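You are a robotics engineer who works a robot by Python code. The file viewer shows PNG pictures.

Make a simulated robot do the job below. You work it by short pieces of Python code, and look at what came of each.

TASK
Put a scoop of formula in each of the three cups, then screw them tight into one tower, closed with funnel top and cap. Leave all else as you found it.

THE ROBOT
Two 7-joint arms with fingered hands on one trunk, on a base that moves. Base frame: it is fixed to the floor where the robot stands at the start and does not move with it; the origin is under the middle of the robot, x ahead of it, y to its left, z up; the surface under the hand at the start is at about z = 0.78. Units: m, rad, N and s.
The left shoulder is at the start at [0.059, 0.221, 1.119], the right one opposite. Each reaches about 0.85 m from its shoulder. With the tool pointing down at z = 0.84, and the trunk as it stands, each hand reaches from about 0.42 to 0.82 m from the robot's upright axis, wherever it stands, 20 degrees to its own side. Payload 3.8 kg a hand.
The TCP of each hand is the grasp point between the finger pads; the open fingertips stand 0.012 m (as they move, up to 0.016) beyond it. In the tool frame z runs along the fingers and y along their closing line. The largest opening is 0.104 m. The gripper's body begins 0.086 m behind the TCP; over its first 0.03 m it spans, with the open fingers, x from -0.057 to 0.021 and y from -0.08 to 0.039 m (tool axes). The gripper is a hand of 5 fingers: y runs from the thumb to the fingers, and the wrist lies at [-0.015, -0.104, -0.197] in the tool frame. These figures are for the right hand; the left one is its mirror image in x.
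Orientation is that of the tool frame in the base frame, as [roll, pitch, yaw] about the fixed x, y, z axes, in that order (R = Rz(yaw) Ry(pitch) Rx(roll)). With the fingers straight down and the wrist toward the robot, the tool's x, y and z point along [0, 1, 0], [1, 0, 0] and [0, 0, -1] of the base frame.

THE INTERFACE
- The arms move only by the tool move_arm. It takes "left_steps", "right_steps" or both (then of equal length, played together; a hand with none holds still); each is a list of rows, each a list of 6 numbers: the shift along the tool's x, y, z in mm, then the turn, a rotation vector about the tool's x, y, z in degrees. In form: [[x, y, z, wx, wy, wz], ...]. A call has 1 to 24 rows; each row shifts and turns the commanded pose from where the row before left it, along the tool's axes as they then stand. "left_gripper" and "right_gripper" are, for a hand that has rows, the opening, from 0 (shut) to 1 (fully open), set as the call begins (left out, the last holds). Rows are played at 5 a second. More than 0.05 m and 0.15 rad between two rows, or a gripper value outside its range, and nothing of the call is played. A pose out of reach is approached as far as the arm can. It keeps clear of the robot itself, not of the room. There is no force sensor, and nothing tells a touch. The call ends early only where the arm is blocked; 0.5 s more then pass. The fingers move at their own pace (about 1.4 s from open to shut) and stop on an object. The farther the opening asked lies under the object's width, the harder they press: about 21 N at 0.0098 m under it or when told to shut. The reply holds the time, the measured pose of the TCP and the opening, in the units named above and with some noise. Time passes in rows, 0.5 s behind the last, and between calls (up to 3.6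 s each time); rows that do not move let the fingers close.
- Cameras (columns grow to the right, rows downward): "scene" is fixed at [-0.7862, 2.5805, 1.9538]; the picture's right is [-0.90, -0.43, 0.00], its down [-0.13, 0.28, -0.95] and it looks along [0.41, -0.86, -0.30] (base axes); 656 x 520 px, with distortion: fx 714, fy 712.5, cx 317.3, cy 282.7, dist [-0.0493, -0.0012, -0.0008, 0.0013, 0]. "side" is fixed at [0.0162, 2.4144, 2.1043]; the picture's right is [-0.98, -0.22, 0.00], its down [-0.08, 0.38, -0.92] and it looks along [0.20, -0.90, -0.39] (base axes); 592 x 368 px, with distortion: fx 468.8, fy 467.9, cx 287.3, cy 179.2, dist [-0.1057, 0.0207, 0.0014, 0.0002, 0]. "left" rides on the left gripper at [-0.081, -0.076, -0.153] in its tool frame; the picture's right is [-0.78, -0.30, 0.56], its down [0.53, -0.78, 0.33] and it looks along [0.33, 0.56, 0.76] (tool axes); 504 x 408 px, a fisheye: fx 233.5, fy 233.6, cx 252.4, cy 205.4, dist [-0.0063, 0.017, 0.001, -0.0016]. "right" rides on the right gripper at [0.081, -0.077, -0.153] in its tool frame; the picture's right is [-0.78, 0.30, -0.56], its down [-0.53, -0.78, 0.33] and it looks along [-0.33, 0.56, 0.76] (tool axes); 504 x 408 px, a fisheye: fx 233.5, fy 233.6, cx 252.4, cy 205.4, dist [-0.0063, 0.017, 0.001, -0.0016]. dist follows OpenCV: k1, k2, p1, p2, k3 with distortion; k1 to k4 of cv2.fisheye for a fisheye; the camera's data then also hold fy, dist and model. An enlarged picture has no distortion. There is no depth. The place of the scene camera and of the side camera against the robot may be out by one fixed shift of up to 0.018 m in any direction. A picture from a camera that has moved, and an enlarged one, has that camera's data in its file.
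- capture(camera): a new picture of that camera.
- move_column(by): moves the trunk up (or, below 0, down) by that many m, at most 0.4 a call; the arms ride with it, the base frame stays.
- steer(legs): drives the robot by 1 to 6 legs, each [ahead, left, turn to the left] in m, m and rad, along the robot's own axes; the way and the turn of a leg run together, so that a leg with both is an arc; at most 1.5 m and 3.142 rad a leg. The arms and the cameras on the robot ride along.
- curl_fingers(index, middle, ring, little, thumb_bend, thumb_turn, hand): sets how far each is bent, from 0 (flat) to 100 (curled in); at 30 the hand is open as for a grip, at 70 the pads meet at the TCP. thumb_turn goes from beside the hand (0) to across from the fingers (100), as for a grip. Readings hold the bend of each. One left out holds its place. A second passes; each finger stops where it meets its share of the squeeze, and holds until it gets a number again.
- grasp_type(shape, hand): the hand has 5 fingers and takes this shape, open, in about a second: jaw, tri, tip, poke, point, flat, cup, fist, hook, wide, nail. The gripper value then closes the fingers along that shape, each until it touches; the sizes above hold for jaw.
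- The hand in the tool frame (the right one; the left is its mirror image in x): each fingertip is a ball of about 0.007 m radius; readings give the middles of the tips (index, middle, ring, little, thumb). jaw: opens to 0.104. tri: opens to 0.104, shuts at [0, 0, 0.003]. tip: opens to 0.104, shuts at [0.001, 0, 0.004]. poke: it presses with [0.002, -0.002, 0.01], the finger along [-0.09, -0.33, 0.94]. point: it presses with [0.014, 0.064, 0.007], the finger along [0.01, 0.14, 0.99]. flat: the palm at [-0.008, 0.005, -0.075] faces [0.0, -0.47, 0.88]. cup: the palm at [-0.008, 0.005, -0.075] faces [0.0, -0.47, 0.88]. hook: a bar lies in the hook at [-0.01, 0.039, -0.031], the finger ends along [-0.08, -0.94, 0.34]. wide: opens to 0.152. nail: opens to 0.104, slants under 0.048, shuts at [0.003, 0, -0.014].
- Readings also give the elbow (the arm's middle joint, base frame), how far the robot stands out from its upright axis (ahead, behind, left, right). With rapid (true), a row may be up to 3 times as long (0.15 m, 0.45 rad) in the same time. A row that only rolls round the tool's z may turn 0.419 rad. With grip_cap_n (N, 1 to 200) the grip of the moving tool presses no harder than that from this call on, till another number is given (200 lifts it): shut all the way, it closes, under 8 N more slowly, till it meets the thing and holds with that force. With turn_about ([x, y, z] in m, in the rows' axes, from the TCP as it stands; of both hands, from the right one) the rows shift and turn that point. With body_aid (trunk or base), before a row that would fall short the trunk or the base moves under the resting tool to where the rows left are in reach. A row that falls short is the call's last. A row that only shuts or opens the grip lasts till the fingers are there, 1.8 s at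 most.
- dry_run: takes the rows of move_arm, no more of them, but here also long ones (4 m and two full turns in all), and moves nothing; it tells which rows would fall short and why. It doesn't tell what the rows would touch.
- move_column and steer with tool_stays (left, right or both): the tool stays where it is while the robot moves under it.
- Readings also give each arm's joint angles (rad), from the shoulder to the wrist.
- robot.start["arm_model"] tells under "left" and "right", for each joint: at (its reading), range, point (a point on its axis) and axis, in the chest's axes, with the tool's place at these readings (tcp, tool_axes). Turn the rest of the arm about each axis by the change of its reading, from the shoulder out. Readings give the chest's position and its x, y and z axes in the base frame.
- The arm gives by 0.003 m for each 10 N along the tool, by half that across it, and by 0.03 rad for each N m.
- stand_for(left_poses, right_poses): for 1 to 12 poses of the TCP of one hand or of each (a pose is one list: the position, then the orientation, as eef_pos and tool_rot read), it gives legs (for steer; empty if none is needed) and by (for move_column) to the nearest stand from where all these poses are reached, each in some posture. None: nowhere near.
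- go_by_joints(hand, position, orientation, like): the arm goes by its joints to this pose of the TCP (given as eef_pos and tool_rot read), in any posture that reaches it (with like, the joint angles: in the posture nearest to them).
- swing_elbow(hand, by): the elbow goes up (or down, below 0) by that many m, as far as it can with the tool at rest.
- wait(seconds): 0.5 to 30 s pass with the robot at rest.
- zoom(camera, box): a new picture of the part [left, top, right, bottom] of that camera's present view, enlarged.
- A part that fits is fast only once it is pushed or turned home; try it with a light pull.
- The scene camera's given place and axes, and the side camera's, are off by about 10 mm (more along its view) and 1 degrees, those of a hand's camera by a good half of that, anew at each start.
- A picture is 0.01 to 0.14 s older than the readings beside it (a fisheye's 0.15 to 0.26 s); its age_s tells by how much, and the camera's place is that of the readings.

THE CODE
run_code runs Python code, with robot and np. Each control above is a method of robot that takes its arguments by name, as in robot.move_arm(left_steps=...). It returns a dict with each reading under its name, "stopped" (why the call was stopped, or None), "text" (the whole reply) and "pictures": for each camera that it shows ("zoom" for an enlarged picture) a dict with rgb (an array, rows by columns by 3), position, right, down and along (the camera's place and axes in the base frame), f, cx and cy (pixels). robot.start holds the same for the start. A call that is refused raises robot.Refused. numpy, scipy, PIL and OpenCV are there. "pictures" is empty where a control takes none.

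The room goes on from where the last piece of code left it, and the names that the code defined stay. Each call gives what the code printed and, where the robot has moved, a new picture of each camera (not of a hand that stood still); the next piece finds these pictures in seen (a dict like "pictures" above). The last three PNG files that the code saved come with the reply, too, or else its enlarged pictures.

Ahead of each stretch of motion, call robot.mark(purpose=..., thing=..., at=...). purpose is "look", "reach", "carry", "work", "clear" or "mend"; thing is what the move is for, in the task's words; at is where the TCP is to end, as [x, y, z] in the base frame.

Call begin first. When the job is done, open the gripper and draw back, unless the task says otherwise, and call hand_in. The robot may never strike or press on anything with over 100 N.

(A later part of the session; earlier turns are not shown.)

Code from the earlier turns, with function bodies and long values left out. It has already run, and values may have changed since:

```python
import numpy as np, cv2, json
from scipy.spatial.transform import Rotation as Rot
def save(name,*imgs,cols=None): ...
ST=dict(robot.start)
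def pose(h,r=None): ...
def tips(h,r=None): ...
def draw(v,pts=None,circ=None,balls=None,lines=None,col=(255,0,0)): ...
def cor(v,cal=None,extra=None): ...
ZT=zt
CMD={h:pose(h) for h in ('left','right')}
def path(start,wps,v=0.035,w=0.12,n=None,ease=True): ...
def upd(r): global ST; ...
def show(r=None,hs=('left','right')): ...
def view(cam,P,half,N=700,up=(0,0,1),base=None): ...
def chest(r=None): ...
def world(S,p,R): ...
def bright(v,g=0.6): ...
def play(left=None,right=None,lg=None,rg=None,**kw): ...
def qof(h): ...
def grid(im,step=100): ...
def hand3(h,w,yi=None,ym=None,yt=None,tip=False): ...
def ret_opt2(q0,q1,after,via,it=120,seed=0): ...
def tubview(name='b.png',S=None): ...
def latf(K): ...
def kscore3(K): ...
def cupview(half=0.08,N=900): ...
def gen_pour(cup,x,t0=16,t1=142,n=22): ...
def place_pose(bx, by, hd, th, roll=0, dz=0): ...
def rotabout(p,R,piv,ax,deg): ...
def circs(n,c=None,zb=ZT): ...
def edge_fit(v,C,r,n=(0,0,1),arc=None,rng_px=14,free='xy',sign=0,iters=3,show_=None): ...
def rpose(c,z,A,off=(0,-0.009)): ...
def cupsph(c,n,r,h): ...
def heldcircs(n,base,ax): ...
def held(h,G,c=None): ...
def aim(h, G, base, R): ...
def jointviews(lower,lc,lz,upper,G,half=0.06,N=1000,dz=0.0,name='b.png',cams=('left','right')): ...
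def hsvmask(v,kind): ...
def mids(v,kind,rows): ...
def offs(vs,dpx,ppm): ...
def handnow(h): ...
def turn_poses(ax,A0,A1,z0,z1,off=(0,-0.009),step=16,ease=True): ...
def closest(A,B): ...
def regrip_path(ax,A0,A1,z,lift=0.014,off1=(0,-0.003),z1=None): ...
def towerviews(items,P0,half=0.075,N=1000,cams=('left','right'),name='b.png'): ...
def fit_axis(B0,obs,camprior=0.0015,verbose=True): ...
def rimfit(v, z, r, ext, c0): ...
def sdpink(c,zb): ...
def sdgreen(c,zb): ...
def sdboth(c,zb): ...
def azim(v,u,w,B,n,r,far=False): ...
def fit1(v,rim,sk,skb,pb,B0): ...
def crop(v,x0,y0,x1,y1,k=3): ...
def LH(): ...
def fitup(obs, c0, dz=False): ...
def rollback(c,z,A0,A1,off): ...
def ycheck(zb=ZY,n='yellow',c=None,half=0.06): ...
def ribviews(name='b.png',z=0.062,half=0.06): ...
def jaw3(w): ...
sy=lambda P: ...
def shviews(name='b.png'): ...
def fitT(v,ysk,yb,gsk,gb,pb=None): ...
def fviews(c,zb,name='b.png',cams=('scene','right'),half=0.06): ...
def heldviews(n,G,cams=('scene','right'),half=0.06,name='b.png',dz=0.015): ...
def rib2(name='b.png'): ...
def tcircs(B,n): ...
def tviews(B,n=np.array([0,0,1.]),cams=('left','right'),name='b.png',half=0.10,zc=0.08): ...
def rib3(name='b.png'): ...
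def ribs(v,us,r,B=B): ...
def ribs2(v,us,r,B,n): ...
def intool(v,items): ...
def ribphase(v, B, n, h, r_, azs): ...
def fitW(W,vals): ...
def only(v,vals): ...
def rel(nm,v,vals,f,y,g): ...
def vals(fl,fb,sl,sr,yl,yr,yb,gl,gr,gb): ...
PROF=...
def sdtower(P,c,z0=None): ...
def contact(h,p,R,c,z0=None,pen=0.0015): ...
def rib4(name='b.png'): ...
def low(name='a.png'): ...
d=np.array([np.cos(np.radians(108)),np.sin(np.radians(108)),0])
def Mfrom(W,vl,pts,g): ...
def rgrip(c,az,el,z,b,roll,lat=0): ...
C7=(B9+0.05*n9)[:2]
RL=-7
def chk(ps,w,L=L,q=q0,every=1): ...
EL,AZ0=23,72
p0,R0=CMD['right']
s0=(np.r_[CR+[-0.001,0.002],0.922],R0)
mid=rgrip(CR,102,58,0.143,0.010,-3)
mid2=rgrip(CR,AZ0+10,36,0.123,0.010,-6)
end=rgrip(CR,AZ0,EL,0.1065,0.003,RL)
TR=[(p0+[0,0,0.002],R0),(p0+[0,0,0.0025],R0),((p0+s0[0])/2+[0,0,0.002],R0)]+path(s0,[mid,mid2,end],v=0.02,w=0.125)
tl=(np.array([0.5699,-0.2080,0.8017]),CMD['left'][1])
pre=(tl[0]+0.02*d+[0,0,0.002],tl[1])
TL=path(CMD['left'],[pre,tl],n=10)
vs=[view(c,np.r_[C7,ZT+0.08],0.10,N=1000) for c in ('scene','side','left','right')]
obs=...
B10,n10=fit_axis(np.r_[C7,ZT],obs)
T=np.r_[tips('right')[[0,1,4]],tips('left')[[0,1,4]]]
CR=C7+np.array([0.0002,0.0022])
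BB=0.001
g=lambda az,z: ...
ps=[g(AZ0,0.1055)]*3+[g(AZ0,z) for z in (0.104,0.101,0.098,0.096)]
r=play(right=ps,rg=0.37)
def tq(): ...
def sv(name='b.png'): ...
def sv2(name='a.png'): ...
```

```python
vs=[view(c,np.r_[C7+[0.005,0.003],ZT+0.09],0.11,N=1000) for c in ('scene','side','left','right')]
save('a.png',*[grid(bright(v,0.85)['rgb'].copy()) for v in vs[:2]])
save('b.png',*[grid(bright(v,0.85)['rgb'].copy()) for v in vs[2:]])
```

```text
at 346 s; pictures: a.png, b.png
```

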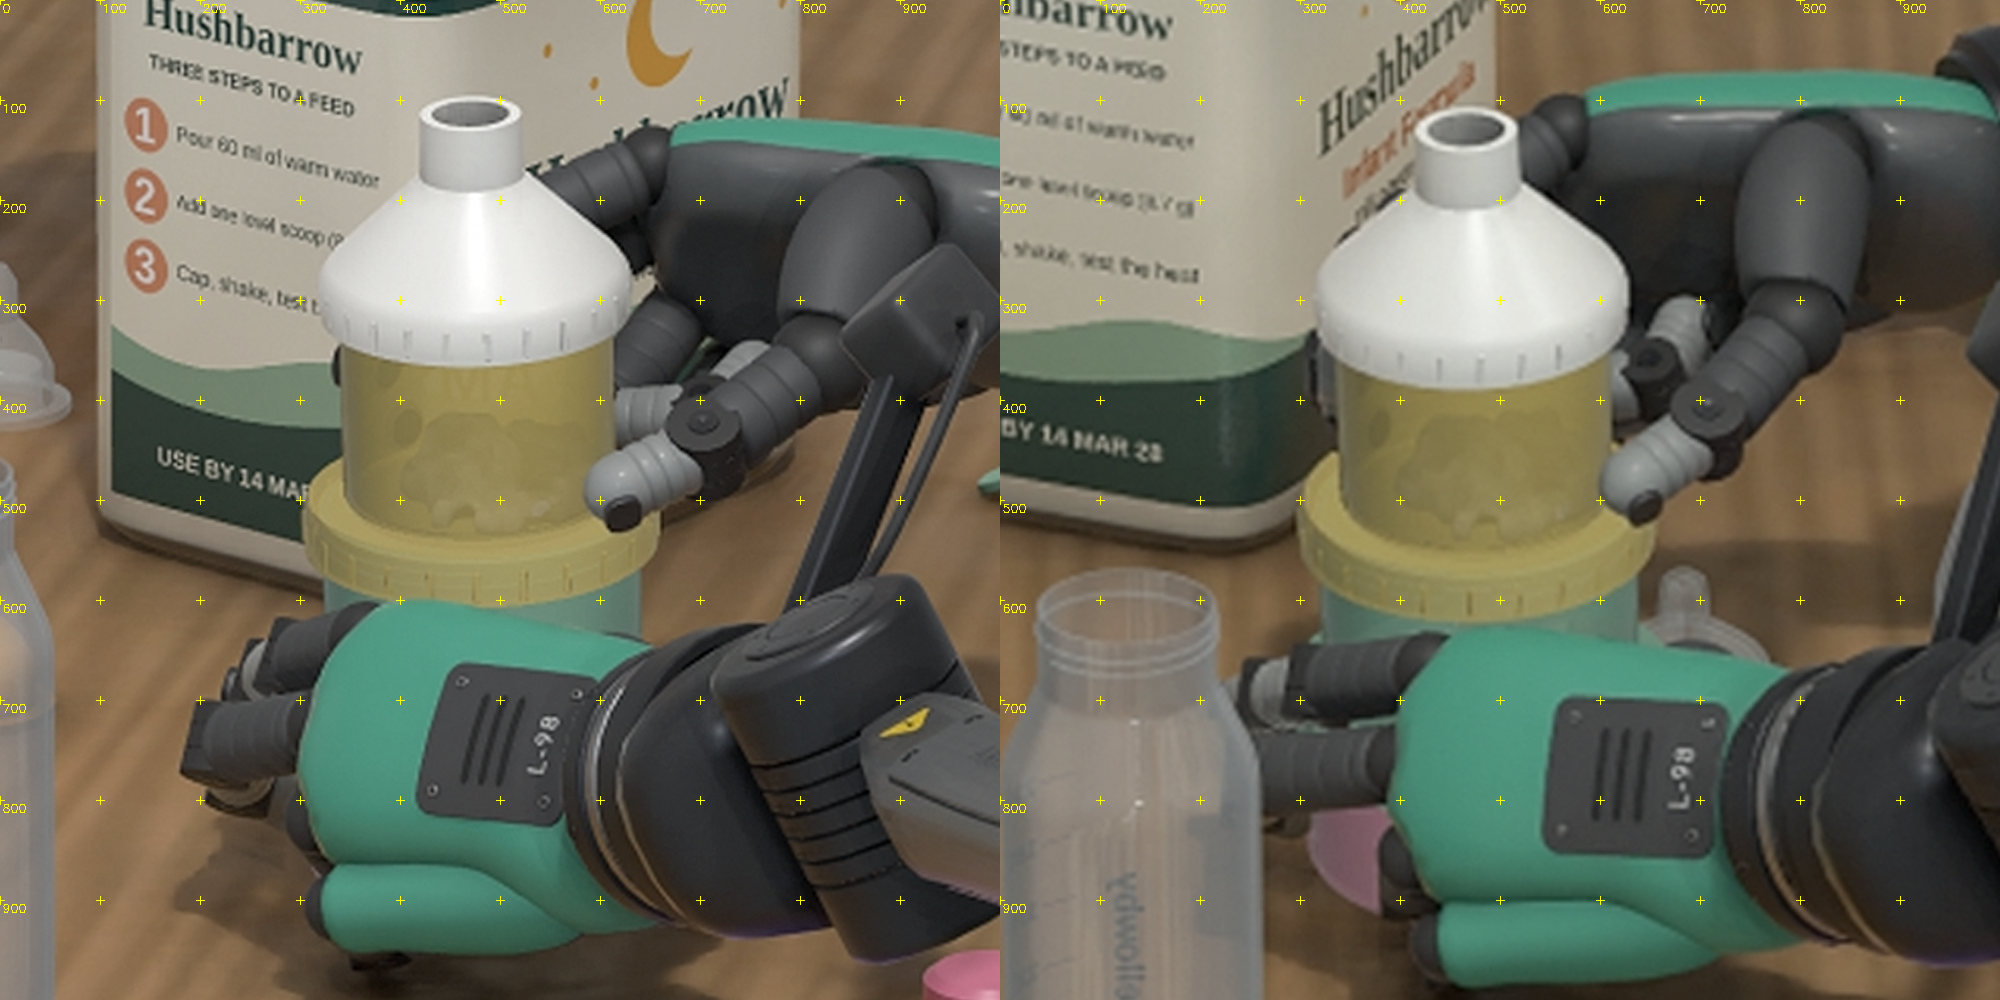

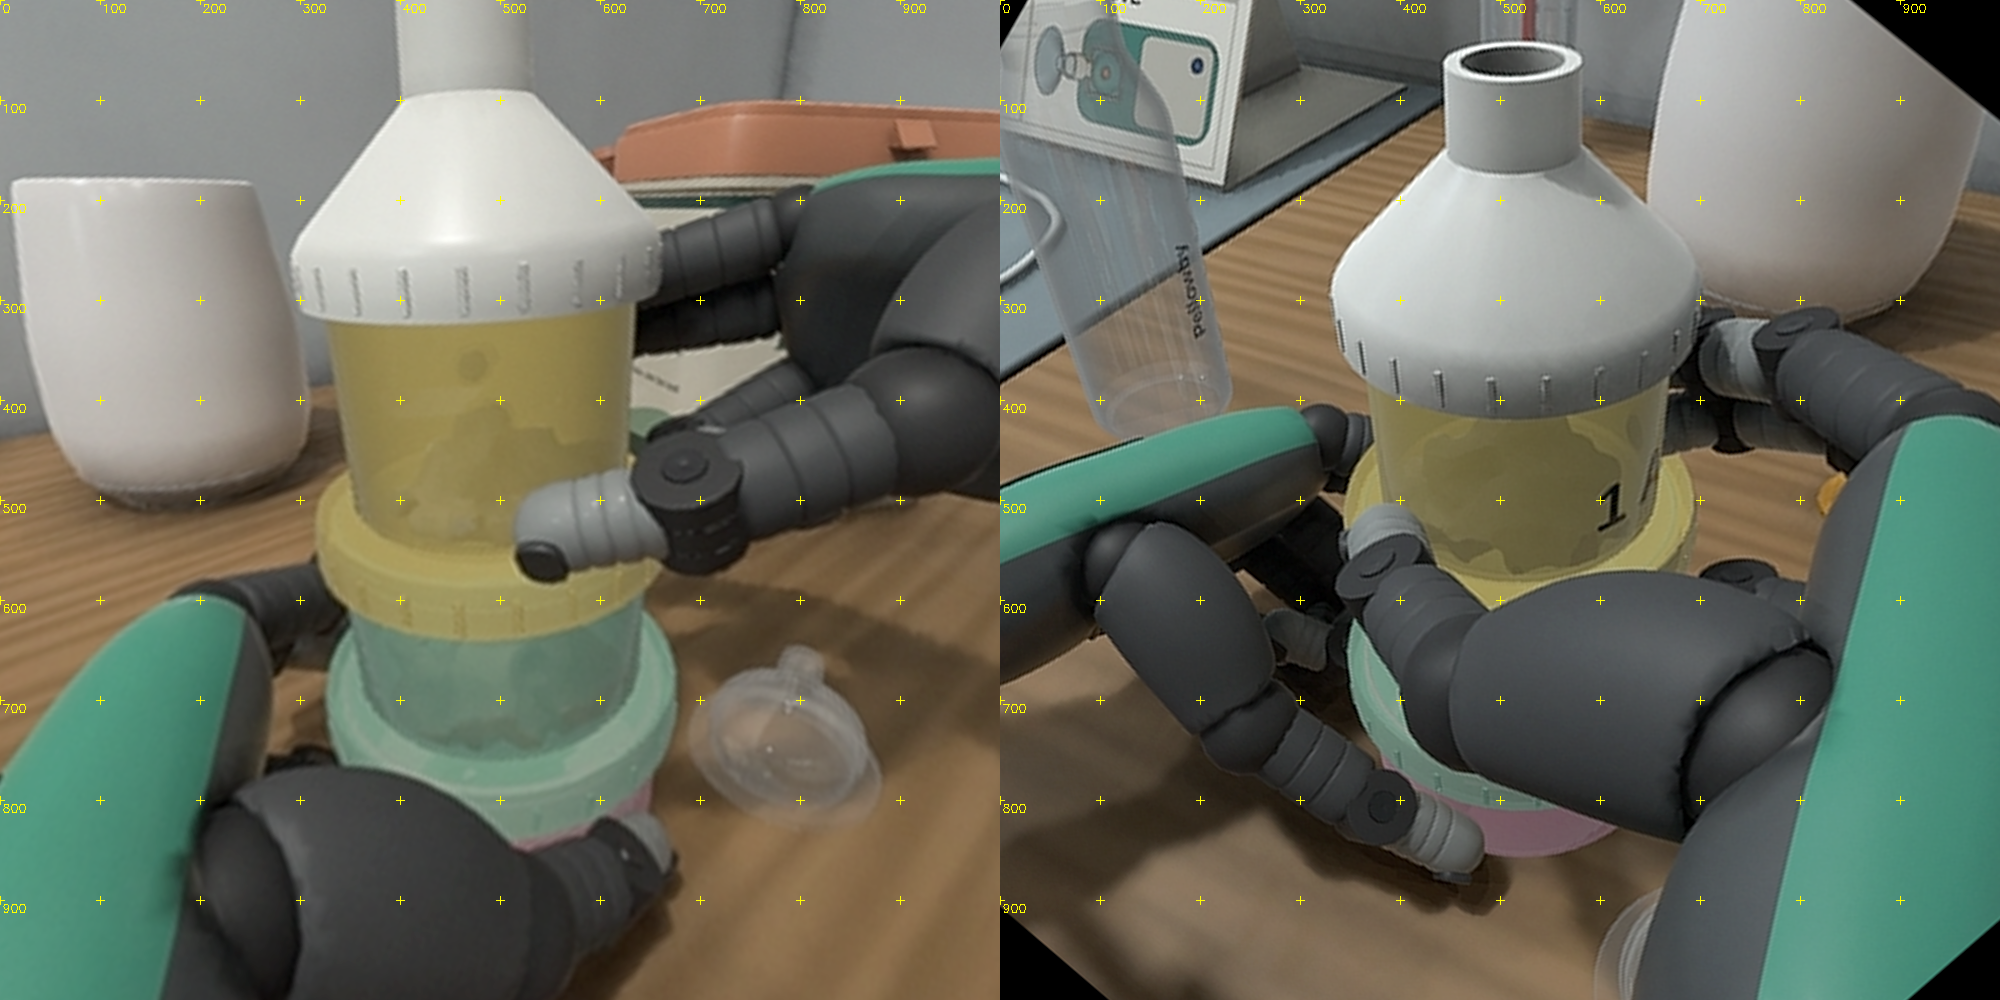

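```python
Cc=np.array([0.577,-0.205])
vs=[view(c,np.r_[Cc,ZT+0.09],0.11,N=1000) for c in ('scene','side','left','right')]
save('a.png',*[grid(bright(v,0.85)['rgb'].copy()) for v in vs[:2]])
save('b.png',*[grid(bright(v,0.85)['rgb'].copy()) for v in vs[2:]])
print(tq(), pose('right')[0], pose('left')[0], ST['right_width'], ST['left_width'])
print(PROF)
```

```text
[0.12, 0.2] [ 0.571  -0.2145  0.88  ] [ 0.5699 -0.2088  0.8001] 0.0543 0.0854
[[0.     0.    ]
 [0.0381 0.    ]
 [0.0405 0.031 ]
 [0.044  0.031 ]
 [0.044  0.04  ]
 [0.042  0.043 ]
 [0.0335 0.043 ]
 [0.0358 0.0788]
 [0.039  0.0788]
 [0.039  0.088 ]
 [0.037  0.091 ]
 [0.029  0.091 ]
 [0.0308 0.1325]
 [0.0342 0.1325]
 [0.0342 0.142 ]
 [0.0111 0.164 ]
 [0.0111 0.178 ]
 [0.     0.178 ]]
at 346 s; pictures: a.png, b.png
```

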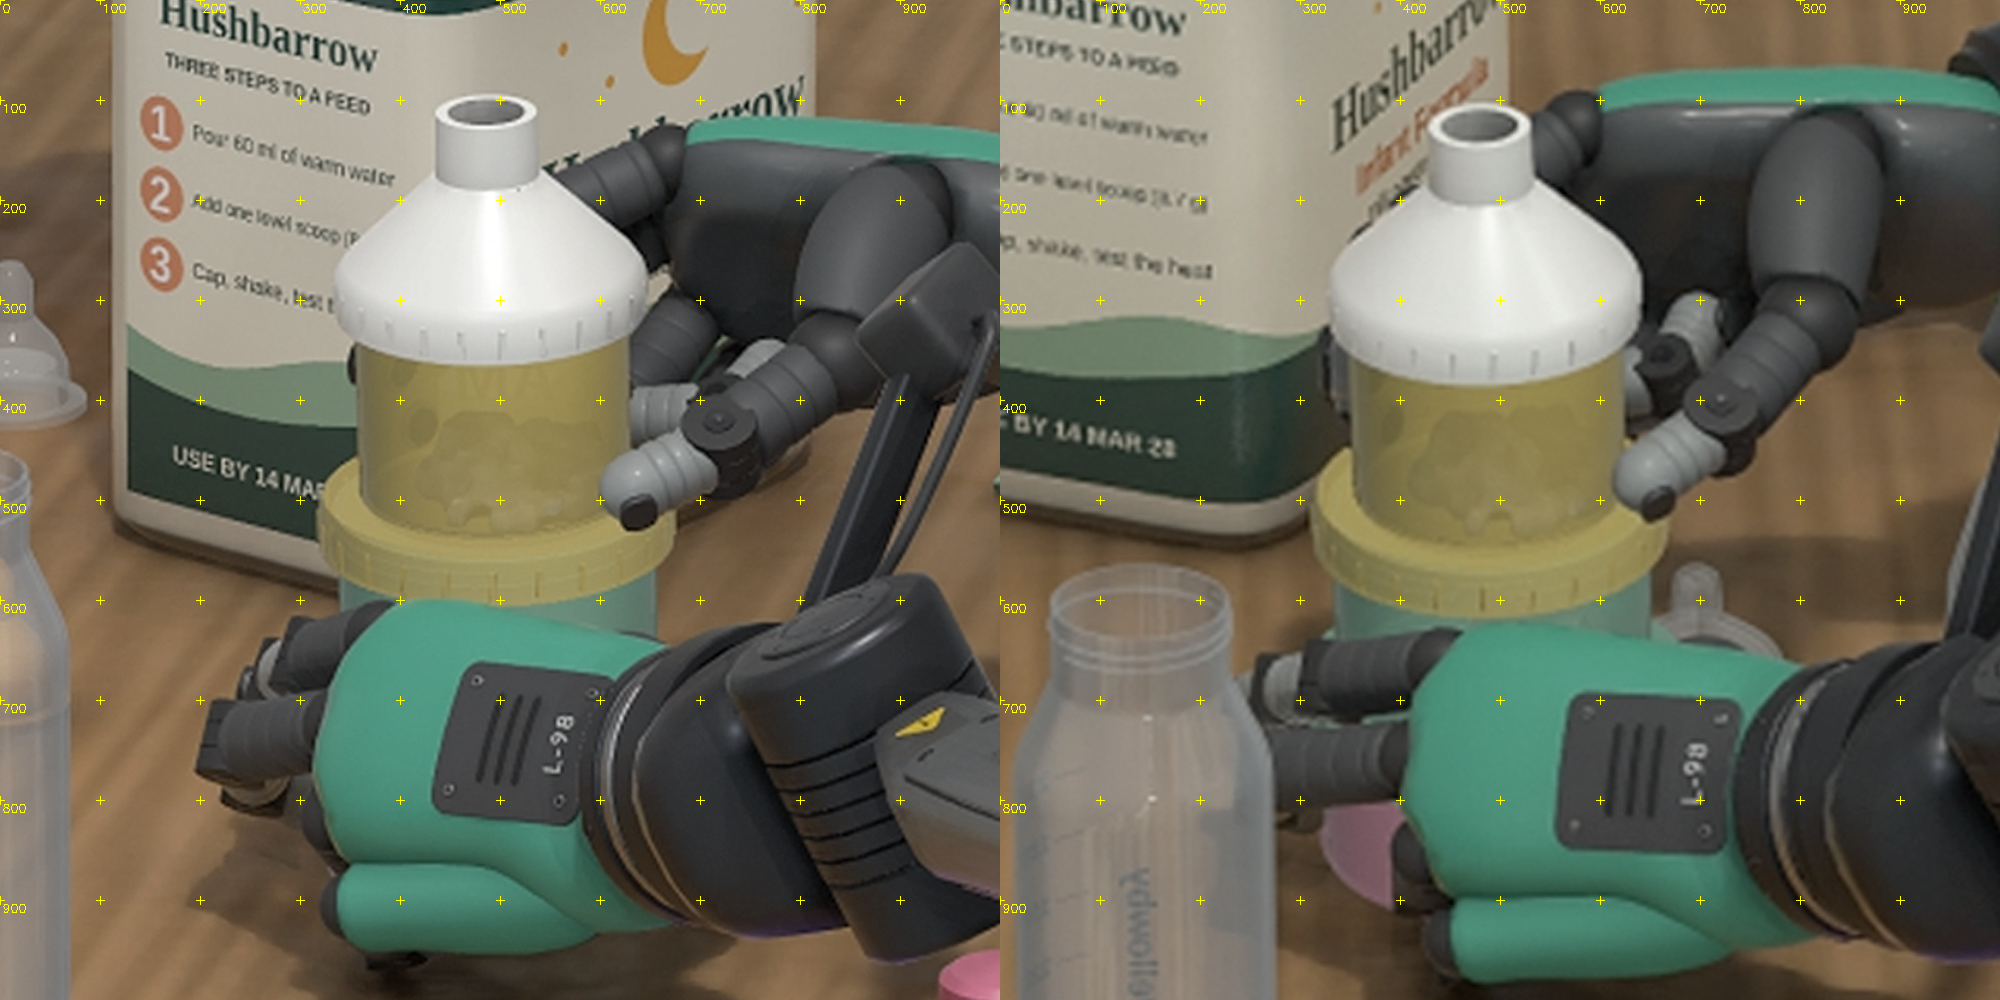

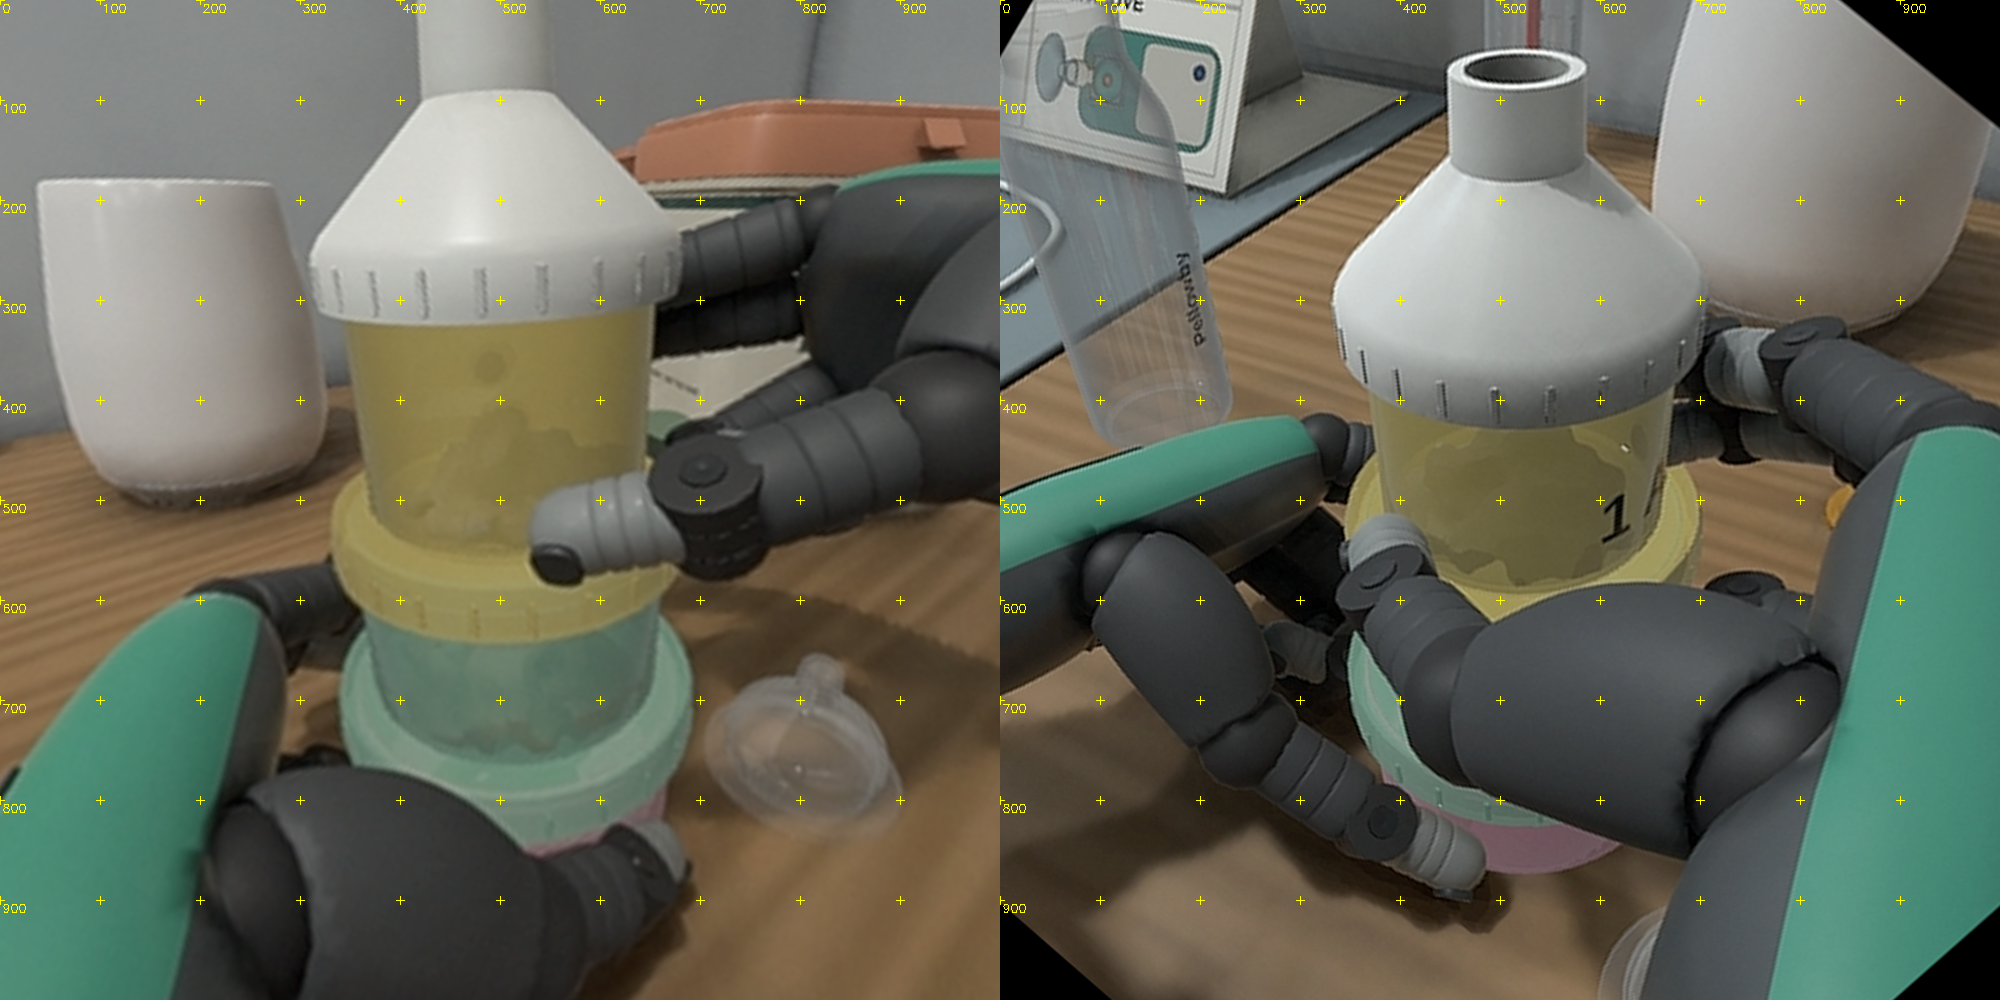

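```python
obs=[(vs[0],0.172,0.0111,[435,538,None,None]),(vs[0],0.137,0.0342,[335,647,None,None]),(vs[0],0.1325,0.0342,[None,None,None,362]),(vs[0],0.084,0.039,[318,676,None,None]),
(vs[1],0.172,0.0111,[428,532,None,None]),(vs[1],0.137,0.0342,[330,643,None,None]),(vs[1],0.1325,0.0342,[None,None,None,385]),(vs[1],0.084,0.039,[311,669,None,None]),
(vs[2],0.172,0.0111,[418,553,None,None]),(vs[2],0.137,0.0342,[310,683,None,None]),(vs[2],0.1325,0.0342,[None,None,None,325]),(vs[2],0.084,0.039,[331,None,None,None]),(vs[2],0.0788,0.039,[None,None,None,642]),(vs[2],0.036,0.044,[341,693,None,None]),
(vs[3],0.172,0.0111,[447,587,None,None]),(vs[3],0.137,0.0342,[333,705,None,None]),(vs[3],0.1325,0.0342,[None,None,None,428]),(vs[3],0.084,0.039,[345,701,None,None]),(vs[3],0.0,0.0381,[None,None,None,873])]
B,n=fit_axis(np.array([0.577,-0.208,ZT]),obs)
print(B+0.1*n,B+0.178*n)
print(tips('left'),tips('right'))
```

```text
res [ 0.8  0.1 -0.1  0.   0.   0.7 -1.5  1.2  0.2 -0.8 -0.9 -0.   1.3 -1.   0.4 -0.3  0.4 -0.3 -0.5 -0.1  0.5  0.3 -0.4  0.6 -1.1  0.8 -0.  -0.8  0.2 -0.7  0.8] cam [ 0.1  0.2  0.2  0.6  0.4 -0.  -1.1  0.7 -0.3  0.4 -1.2  0.1]
base [ 0.5783 -0.2119  0.7816] lean deg [0.6 2.6]
[ 0.5792 -0.2074  0.8815] [ 0.58   -0.2038  0.9594]
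[[ 0.6318 -0.2005  0.8164]
 [ 0.62   -0.1953  0.7949]
 [ 0.5489 -0.1522  0.8084]
 [ 0.5456 -0.1411  0.803 ]
 [ 0.5367 -0.2218  0.7946]] [[ 0.6122 -0.2183  0.8916]
 [ 0.6096 -0.224   0.8774]
 [ 0.5465 -0.2771  0.8803]
 [ 0.5438 -0.2861  0.8729]
 [ 0.5433 -0.2026  0.8779]]
at 346 s; pictures: none, as the robot has not moved
```

```python
print(ST['left_bend'],ST['right_bend'])
C7=np.array([0.578,-0.2115])
CR=np.array([0.5785,-0.2070])
g=lambda az,z: rgrip(CR,az,EL,z,BB,RL)
print(EL,BB,RL)
L=LH(); ch=chest(); q0=qof('right')
ps=path(CMD['right'],[g(72,0.1025)],n=4,ease=False)+[g(a,0.1) for a in (62,52,42,32)]
o=chk(ps,0.08,L=L,q=q0)
```

```text
[27.0, 36.0, 95.0, 96.0, 56.0, 98.0] [43.0, 46.0, 99.0, 100.0, 55.0, 99.0]
23 0.001 -7
0 [ 0.19  0.62 -0.82  1.86 -0.39 -0.27  2.16] m 0.65 tower -2 27 left (29, 69, 59) [('teat1', 25), ('teat2', 48)] ('teat2', 68)
1 [ 0.21  0.62 -0.82  1.86 -0.38 -0.27  2.16] m 0.65 tower -1 36 left (31, 69, 59) [('teat1', 27), ('teat2', 50)] ('teat2', 69)
2 [ 0.22  0.62 -0.83  1.86 -0.37 -0.28  2.16] m 0.66 tower -1 36 left (32, 69, 59) [('teat1', 29), ('teat2', 52)] ('teat2', 69)
3 [ 0.23  0.62 -0.83  1.86 -0.36 -0.28  2.16] m 0.66 tower -1 36 left (34, 69, 59) [('teat1', 31), ('teat2', 54)] ('teat2', 70)
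4 [ 0.06  0.46 -0.71  1.89 -0.55 -0.41  2.16] m 0.62 tower -2 36 left (28, 69, 58) [('teat1', 27), ('teat2', 52)] ('teat2', 77)
5 [-0.07  0.27 -0.63  1.9  -0.78 -0.51  2.18] m 0.61 tower -2 36 left (25, 69, 57) [('teat1', 26), ('teat2', 55)] ('teat2', 93)
6 [-0.16  0.08 -0.59  1.87 -1.05 -0.59  2.26] m 0.48 tower -2 36 left (20, 69, 71) [('teat1', 26), ('teat2', 56)] ('teat2', 113)
7 [-0.21 -0.08 -0.58  1.81 -1.32 -0.69  2.39] m 0.32 tower -1 36 left (13, 69, 71) [('teat1', 27), ('teat2', 56)] ('cap', 117)
at 346 s; pictures: none, as the robot has not moved
```

```python
CR=np.array([0.578,-0.2085])
g=lambda az,z: rgrip(CR,az,EL,z,BB,RL)
robot.mark(purpose='mend',thing='tower of cups (seat the grip centred, tower upright)',at=[float(x) for x in g(72,0.1025)[0]])
p0,R0=CMD['right']
ps=[(p0+np.array([0,-0.001,0.002]),R0),(p0+np.array([0.001,-0.002,0.005]),R0)]
ps+=path(ps[-1],[g(72,0.1025)],n=3,ease=False)
r=play(right=ps,rg=0.75)
print(tq(), pose('right')[0], pose('left')[0], ST['right_width'], ST['left_width'],ST['left_bend'])
vs=[view(c,np.r_[Cc,ZT+0.09],0.11,N=1000) for c in ('scene','side','left','right')]
save('a.png',*[grid(bright(v,0.85)['rgb'].copy()) for v in vs[:2]])
save('b.png',*[grid(bright(v,0.85)['rgb'].copy()) for v in vs[2:]])
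```

```text
[-0.08, 0.29] [ 0.5795 -0.2137  0.8808] [ 0.5707 -0.2089  0.8015] 0.0821 0.0851 [27.0, 36.0, 95.0, 96.0, 56.0, 97.0]
at 348 s; pictures: scene, right, side, a.png, b.png
```

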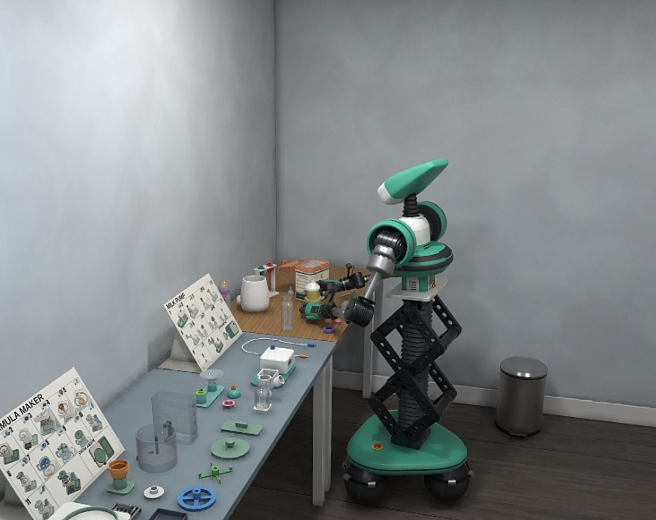

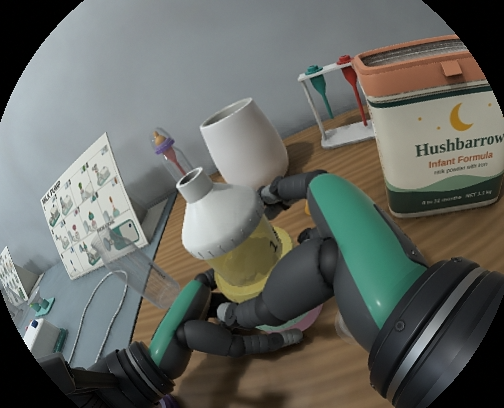

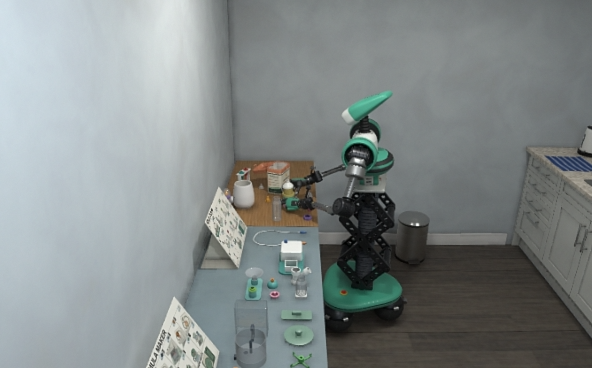

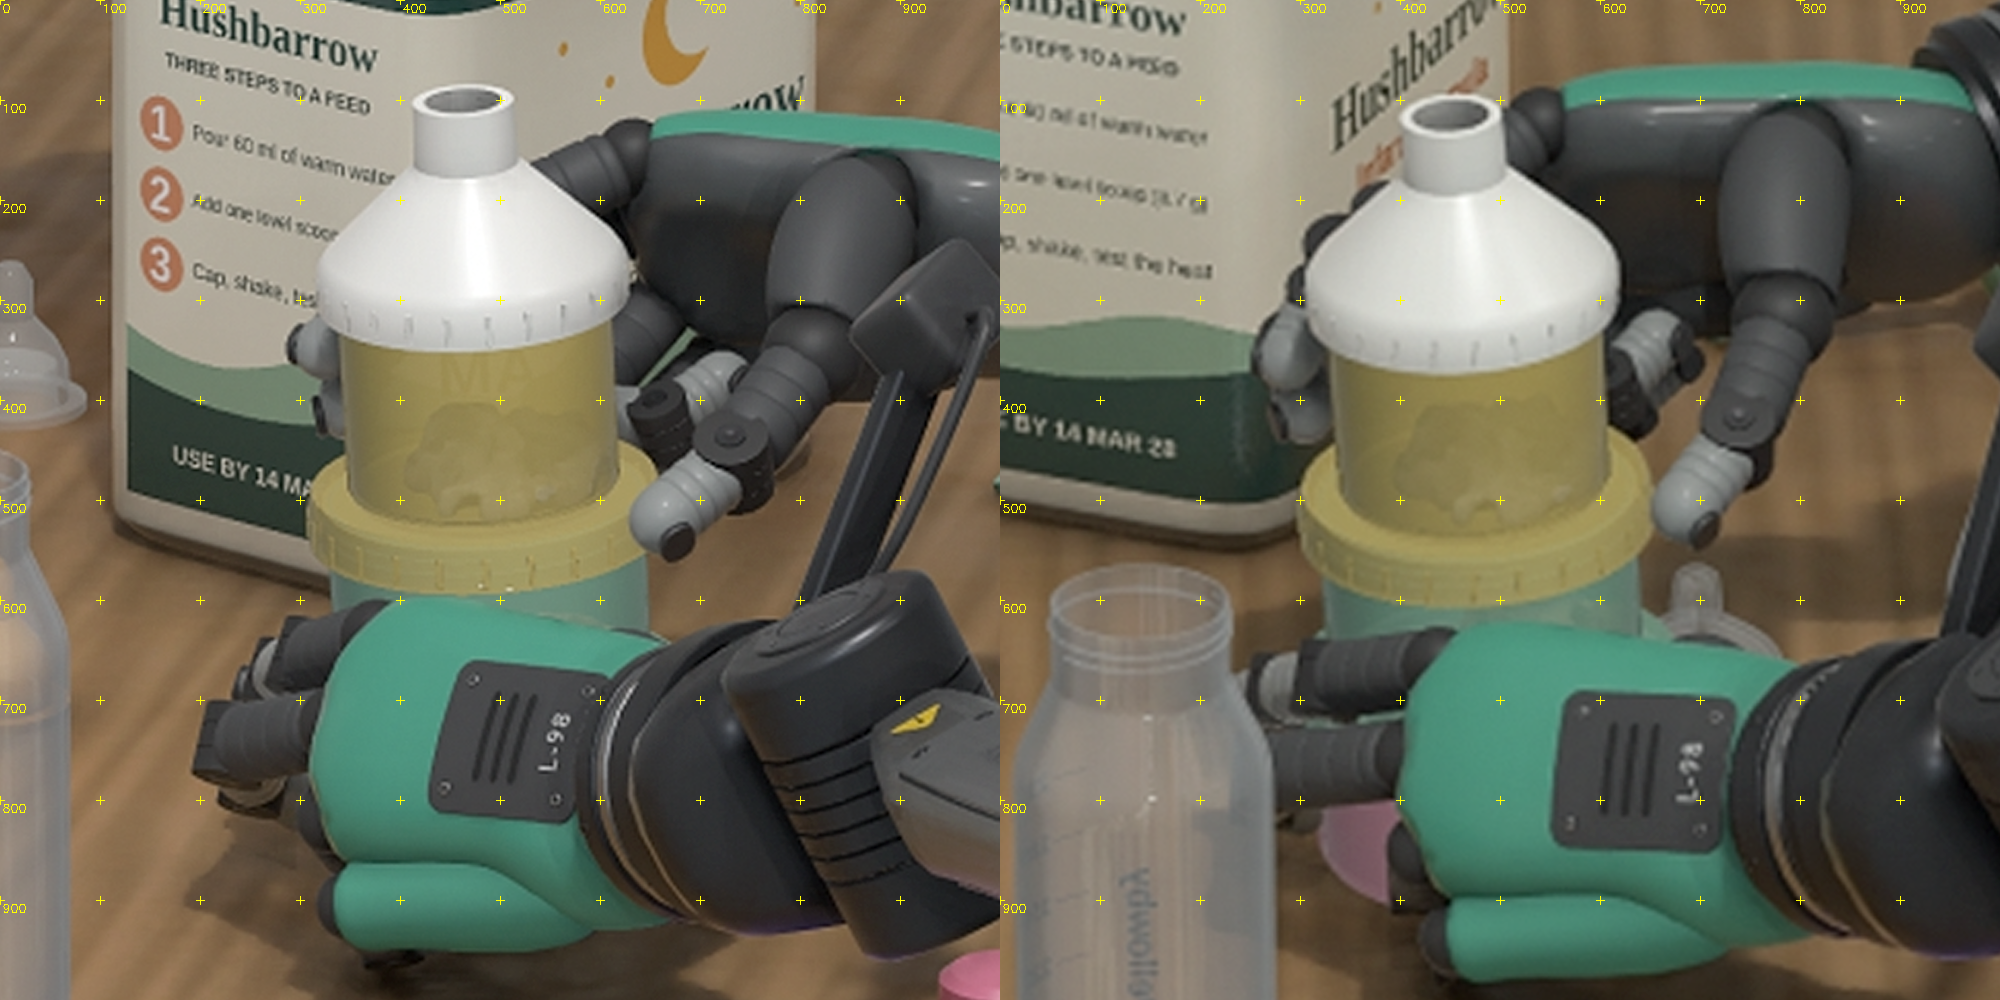

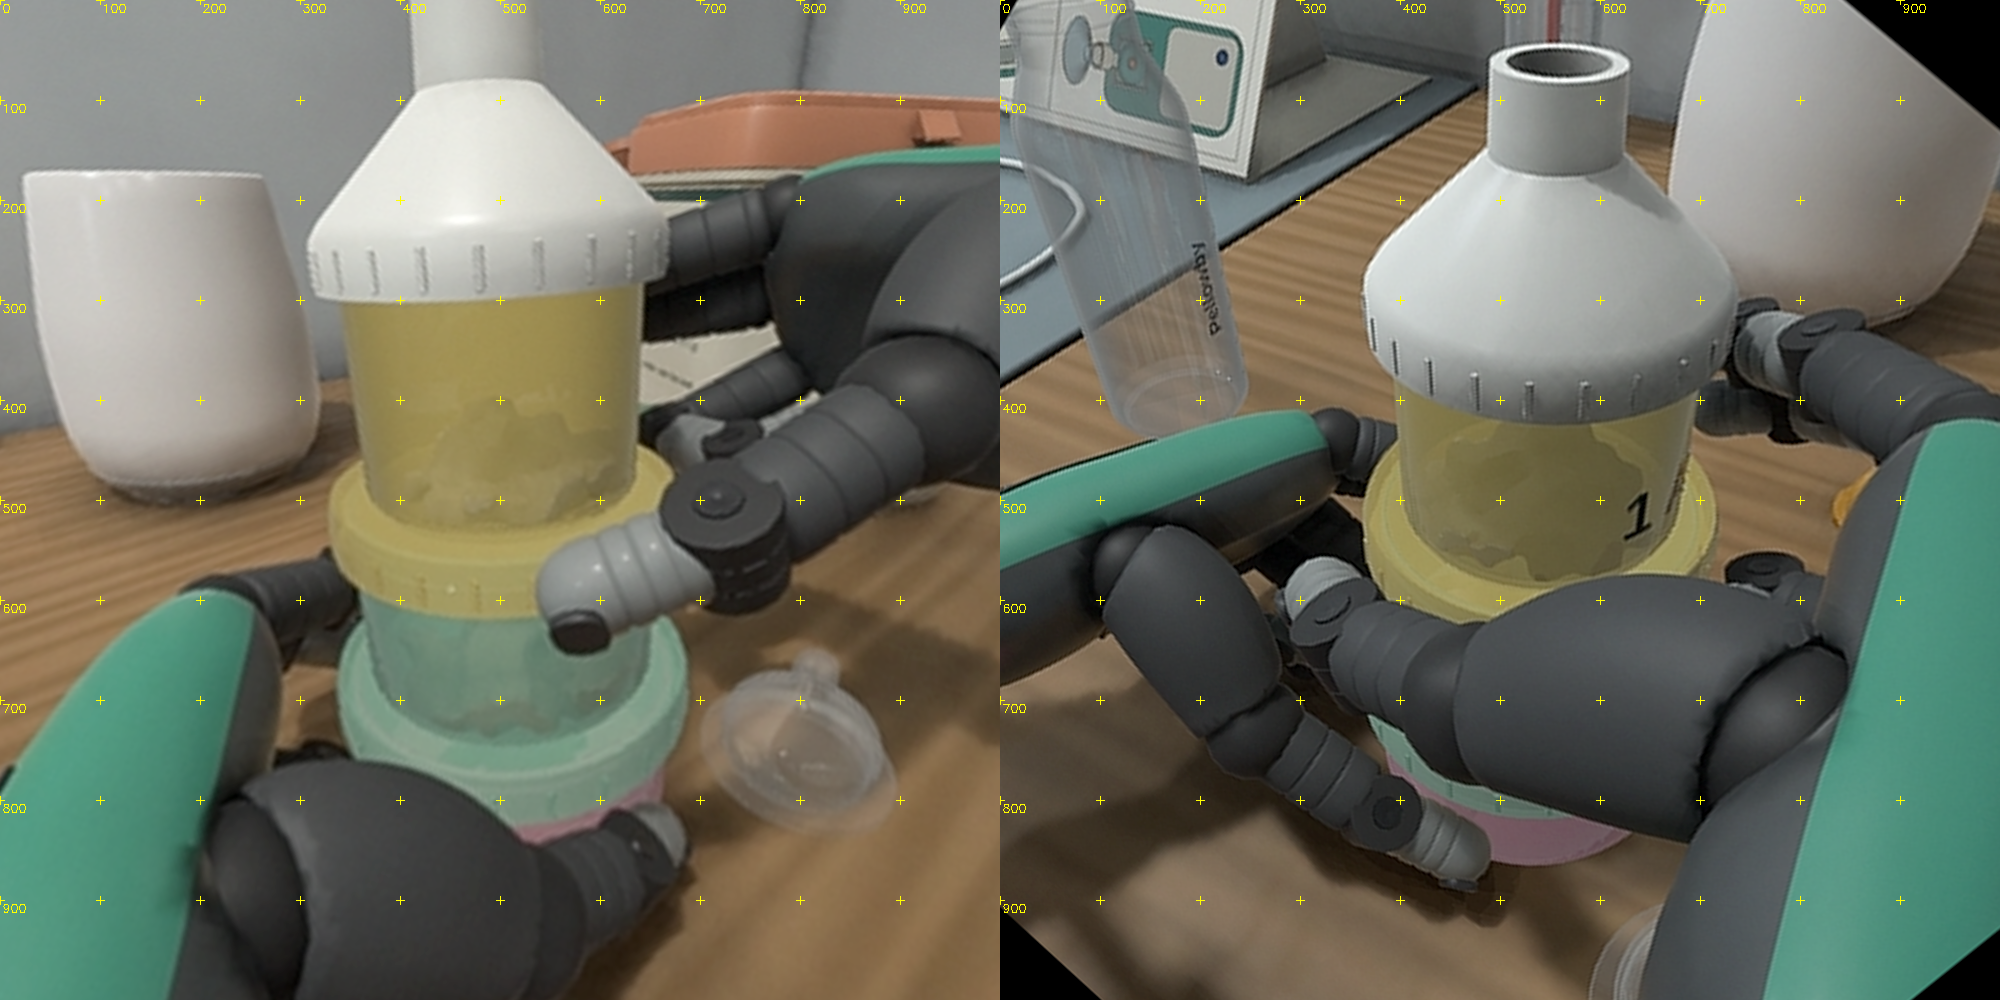

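```python
def obs4(vs,s,d,l,r):
    o=[]
    for v,a in ((vs[0],s),(vs[1],d)):
        o+=[(v,0.172,0.0111,[a[0],a[1],None,None]),(v,0.137,0.0342,[a[2],a[3],None,None]),(v,0.1325,0.0342,[None,None,None,a[4]]),(v,0.084,0.039,[a[5],a[6],None,None])]
    v,a=vs[2],l
    o+=[(v,0.172,0.0111,[a[0],a[1],None,None]),(v,0.137,0.0342,[a[2],a[3],None,None]),(v,0.1325,0.0342,[None,None,None,a[4]]),(v,0.084,0.039,[a[5],None,None,None]),(v,0.0788,0.039,[None,None,None,a[6]]),(v,0.036,0.044,[a[7],a[8],None,None])]
    v,a=vs[3],r
    o+=[(v,0.172,0.0111,[a[0],a[1],None,None]),(v,0.137,0.0342,[a[2],a[3],None,None]),(v,0.1325,0.0342,[None,None,None,a[4]]),(v,0.084,0.039,[a[5],a[6],None,None]),(v,0.0,0.0381,[None,None,None,a[7]])]
    return o
B,n=fit_axis(np.array([0.577,-0.208,ZT]),obs4(vs,[412,515,317,630,351,305,663],[401,505,307,620,373,296,654],[409,542,307,670,302,328,618,338,688],[489,629,364,739,423,362,720,865]))
print(B+0.1*n,B+0.178*n)
print(tips('left'),tips('right'))
```

```text
res [ 1.1  0.3 -0.2 -1.  -0.1  1.2 -1.3  1.1 -0.1 -0.4 -0.7 -0.   1.4 -1.1  1.2 -0.7  0.1 -0.2 -0.5 -0.2  0.5  0.5 -0.6  0.4 -0.4  0.2 -0.6 -0.9  1.  -0.8  0.7] cam [ 0.2  0.5 -0.4  0.8  0.5 -0.1 -1.2  1.7  0.6  0.2 -2.7 -0.1]
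base [ 0.5789 -0.2124  0.7829] lean deg [2.4 2.1]
[ 0.5832 -0.2088  0.8828] [ 0.5865 -0.206   0.9607]
[[ 0.6326 -0.2005  0.8177]
 [ 0.6207 -0.1954  0.7962]
 [ 0.5497 -0.1523  0.8098]
 [ 0.5463 -0.1412  0.8043]
 [ 0.5375 -0.224   0.7975]] [[ 0.6276 -0.2198  0.893 ]
 [ 0.6257 -0.226   0.8756]
 [ 0.5546 -0.2726  0.8806]
 [ 0.5538 -0.2813  0.8718]
 [ 0.5342 -0.1982  0.8741]]
at 348 s; pictures: none, as the robot has not moved
```

```python
Ct=np.array([0.5832,-0.2088])
for z in (0.1025,0.105,0.107,0.109):
    p,R=rgrip(Ct,72,EL,z,BB,RL)
    c=contact('right',p,R,Ct,z0=ZT+0.003)
    print(z,{k:(round(v[0],4),v[1],np.round(v[2]-np.r_[Ct,ZT+0.003],4)) for k,v in c.items()})
    S=world(hand3('right',0.082),p,R); tw=sdtower(S[:,:3],Ct,ZT+0.003)-S[:,3]; print(np.round(np.sort(tw)[:3]*1e3,1),np.argsort(tw)[:3],closest(S,LH()))
```

```text
0.1025 {'i': (np.float64(0.035), 13, array([ 0.0348, -0.0016,  0.1098])), 'm': (np.float64(0.04), 13, array([ 0.0393, -0.0107,  0.0948])), 't': (np.float64(-0.042), 13, array([-0.0401,  0.0114,  0.0942]))}
[1.5 2.  2. ] [36 37 38] (34, 69, 59)
0.105 {'i': (np.float64(0.0355), 13, array([ 0.0353, -0.0017,  0.1124])), 'm': (np.float64(0.0335), 13, array([ 0.0331, -0.0088,  0.0965])), 't': (np.float64(-0.038), 13, array([-0.0361,  0.0108,  0.0969]))}
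[2.6 3.1 3.1] [36 37 38] (36, 69, 59)
0.107 {'i': (np.float64(0.0355), 13, array([ 0.0353, -0.0017,  0.1144])), 'm': (np.float64(0.034), 13, array([ 0.0336, -0.0089,  0.0985])), 't': (np.float64(-0.0355), 13, array([-0.0337,  0.0104,  0.0991]))}
[3.7 4.2 4.2] [36 37 38] (38, 69, 58)
0.109 {'i': (np.float64(0.0355), 13, array([ 0.0353, -0.0017,  0.1164])), 'm': (np.float64(0.034), 13, array([ 0.0336, -0.0089,  0.1005])), 't': (np.float64(-0.0355), 13, array([-0.0337,  0.0104,  0.1011]))}
[4.8 5.3 5.3] [36 37 38] (39, 69, 58)
at 348 s; pictures: none, as the robot has not moved
```

```python
Cg=np.array([0.5825,-0.2055]); CR=np.array([0.5782,-0.2091]); C7=np.array([0.5787,-0.2122])
g=lambda az,z: rgrip(CR,az,EL,z,BB,RL)
a=rgrip(Cg,72,EL,0.109,BB,RL)
r=play(right=path(CMD['right'],[a],n=2,ease=False))
r=play(right=[a,a,a]+path(a,[g(72,0.104),g(72,0.096)],n=5,ease=False),rg=0.51)
print(tq(), pose('right')[0], pose('left')[0], ST['right_width'], ST['left_width'],ST['left_bend'])
def four():
    vs=[view(c,np.r_[Cc,ZT+0.09],0.11,N=1000) for c in ('scene','side','left','right')]
    save('a.png',*[grid(bright(v,0.85)['rgb'].copy()) for v in vs[:2]])
    save('b.png',*[grid(bright(v,0.85)['rgb'].copy()) for v in vs[2:]])
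    return vs
vs=four(); print(tips('left'),tips('right'))
```

```text
[-0.09, 0.32] [ 0.5788 -0.2129  0.8802] [ 0.5687 -0.2105  0.8003] 0.0552 0.0847 [28.0, 36.0, 95.0, 96.0, 43.0, 98.0]
[[ 0.6295 -0.2029  0.8176]
 [ 0.6188 -0.1969  0.7953]
 [ 0.5476 -0.154   0.8085]
 [ 0.5442 -0.1428  0.8031]
 [ 0.5342 -0.2234  0.7931]] [[ 0.6131 -0.2151  0.8908]
 [ 0.6126 -0.222   0.8757]
 [ 0.5553 -0.2773  0.8813]
 [ 0.5536 -0.2855  0.8726]
 [ 0.5458 -0.2     0.8774]]
at 352 s; pictures: scene, right, side, a.png, b.png
```

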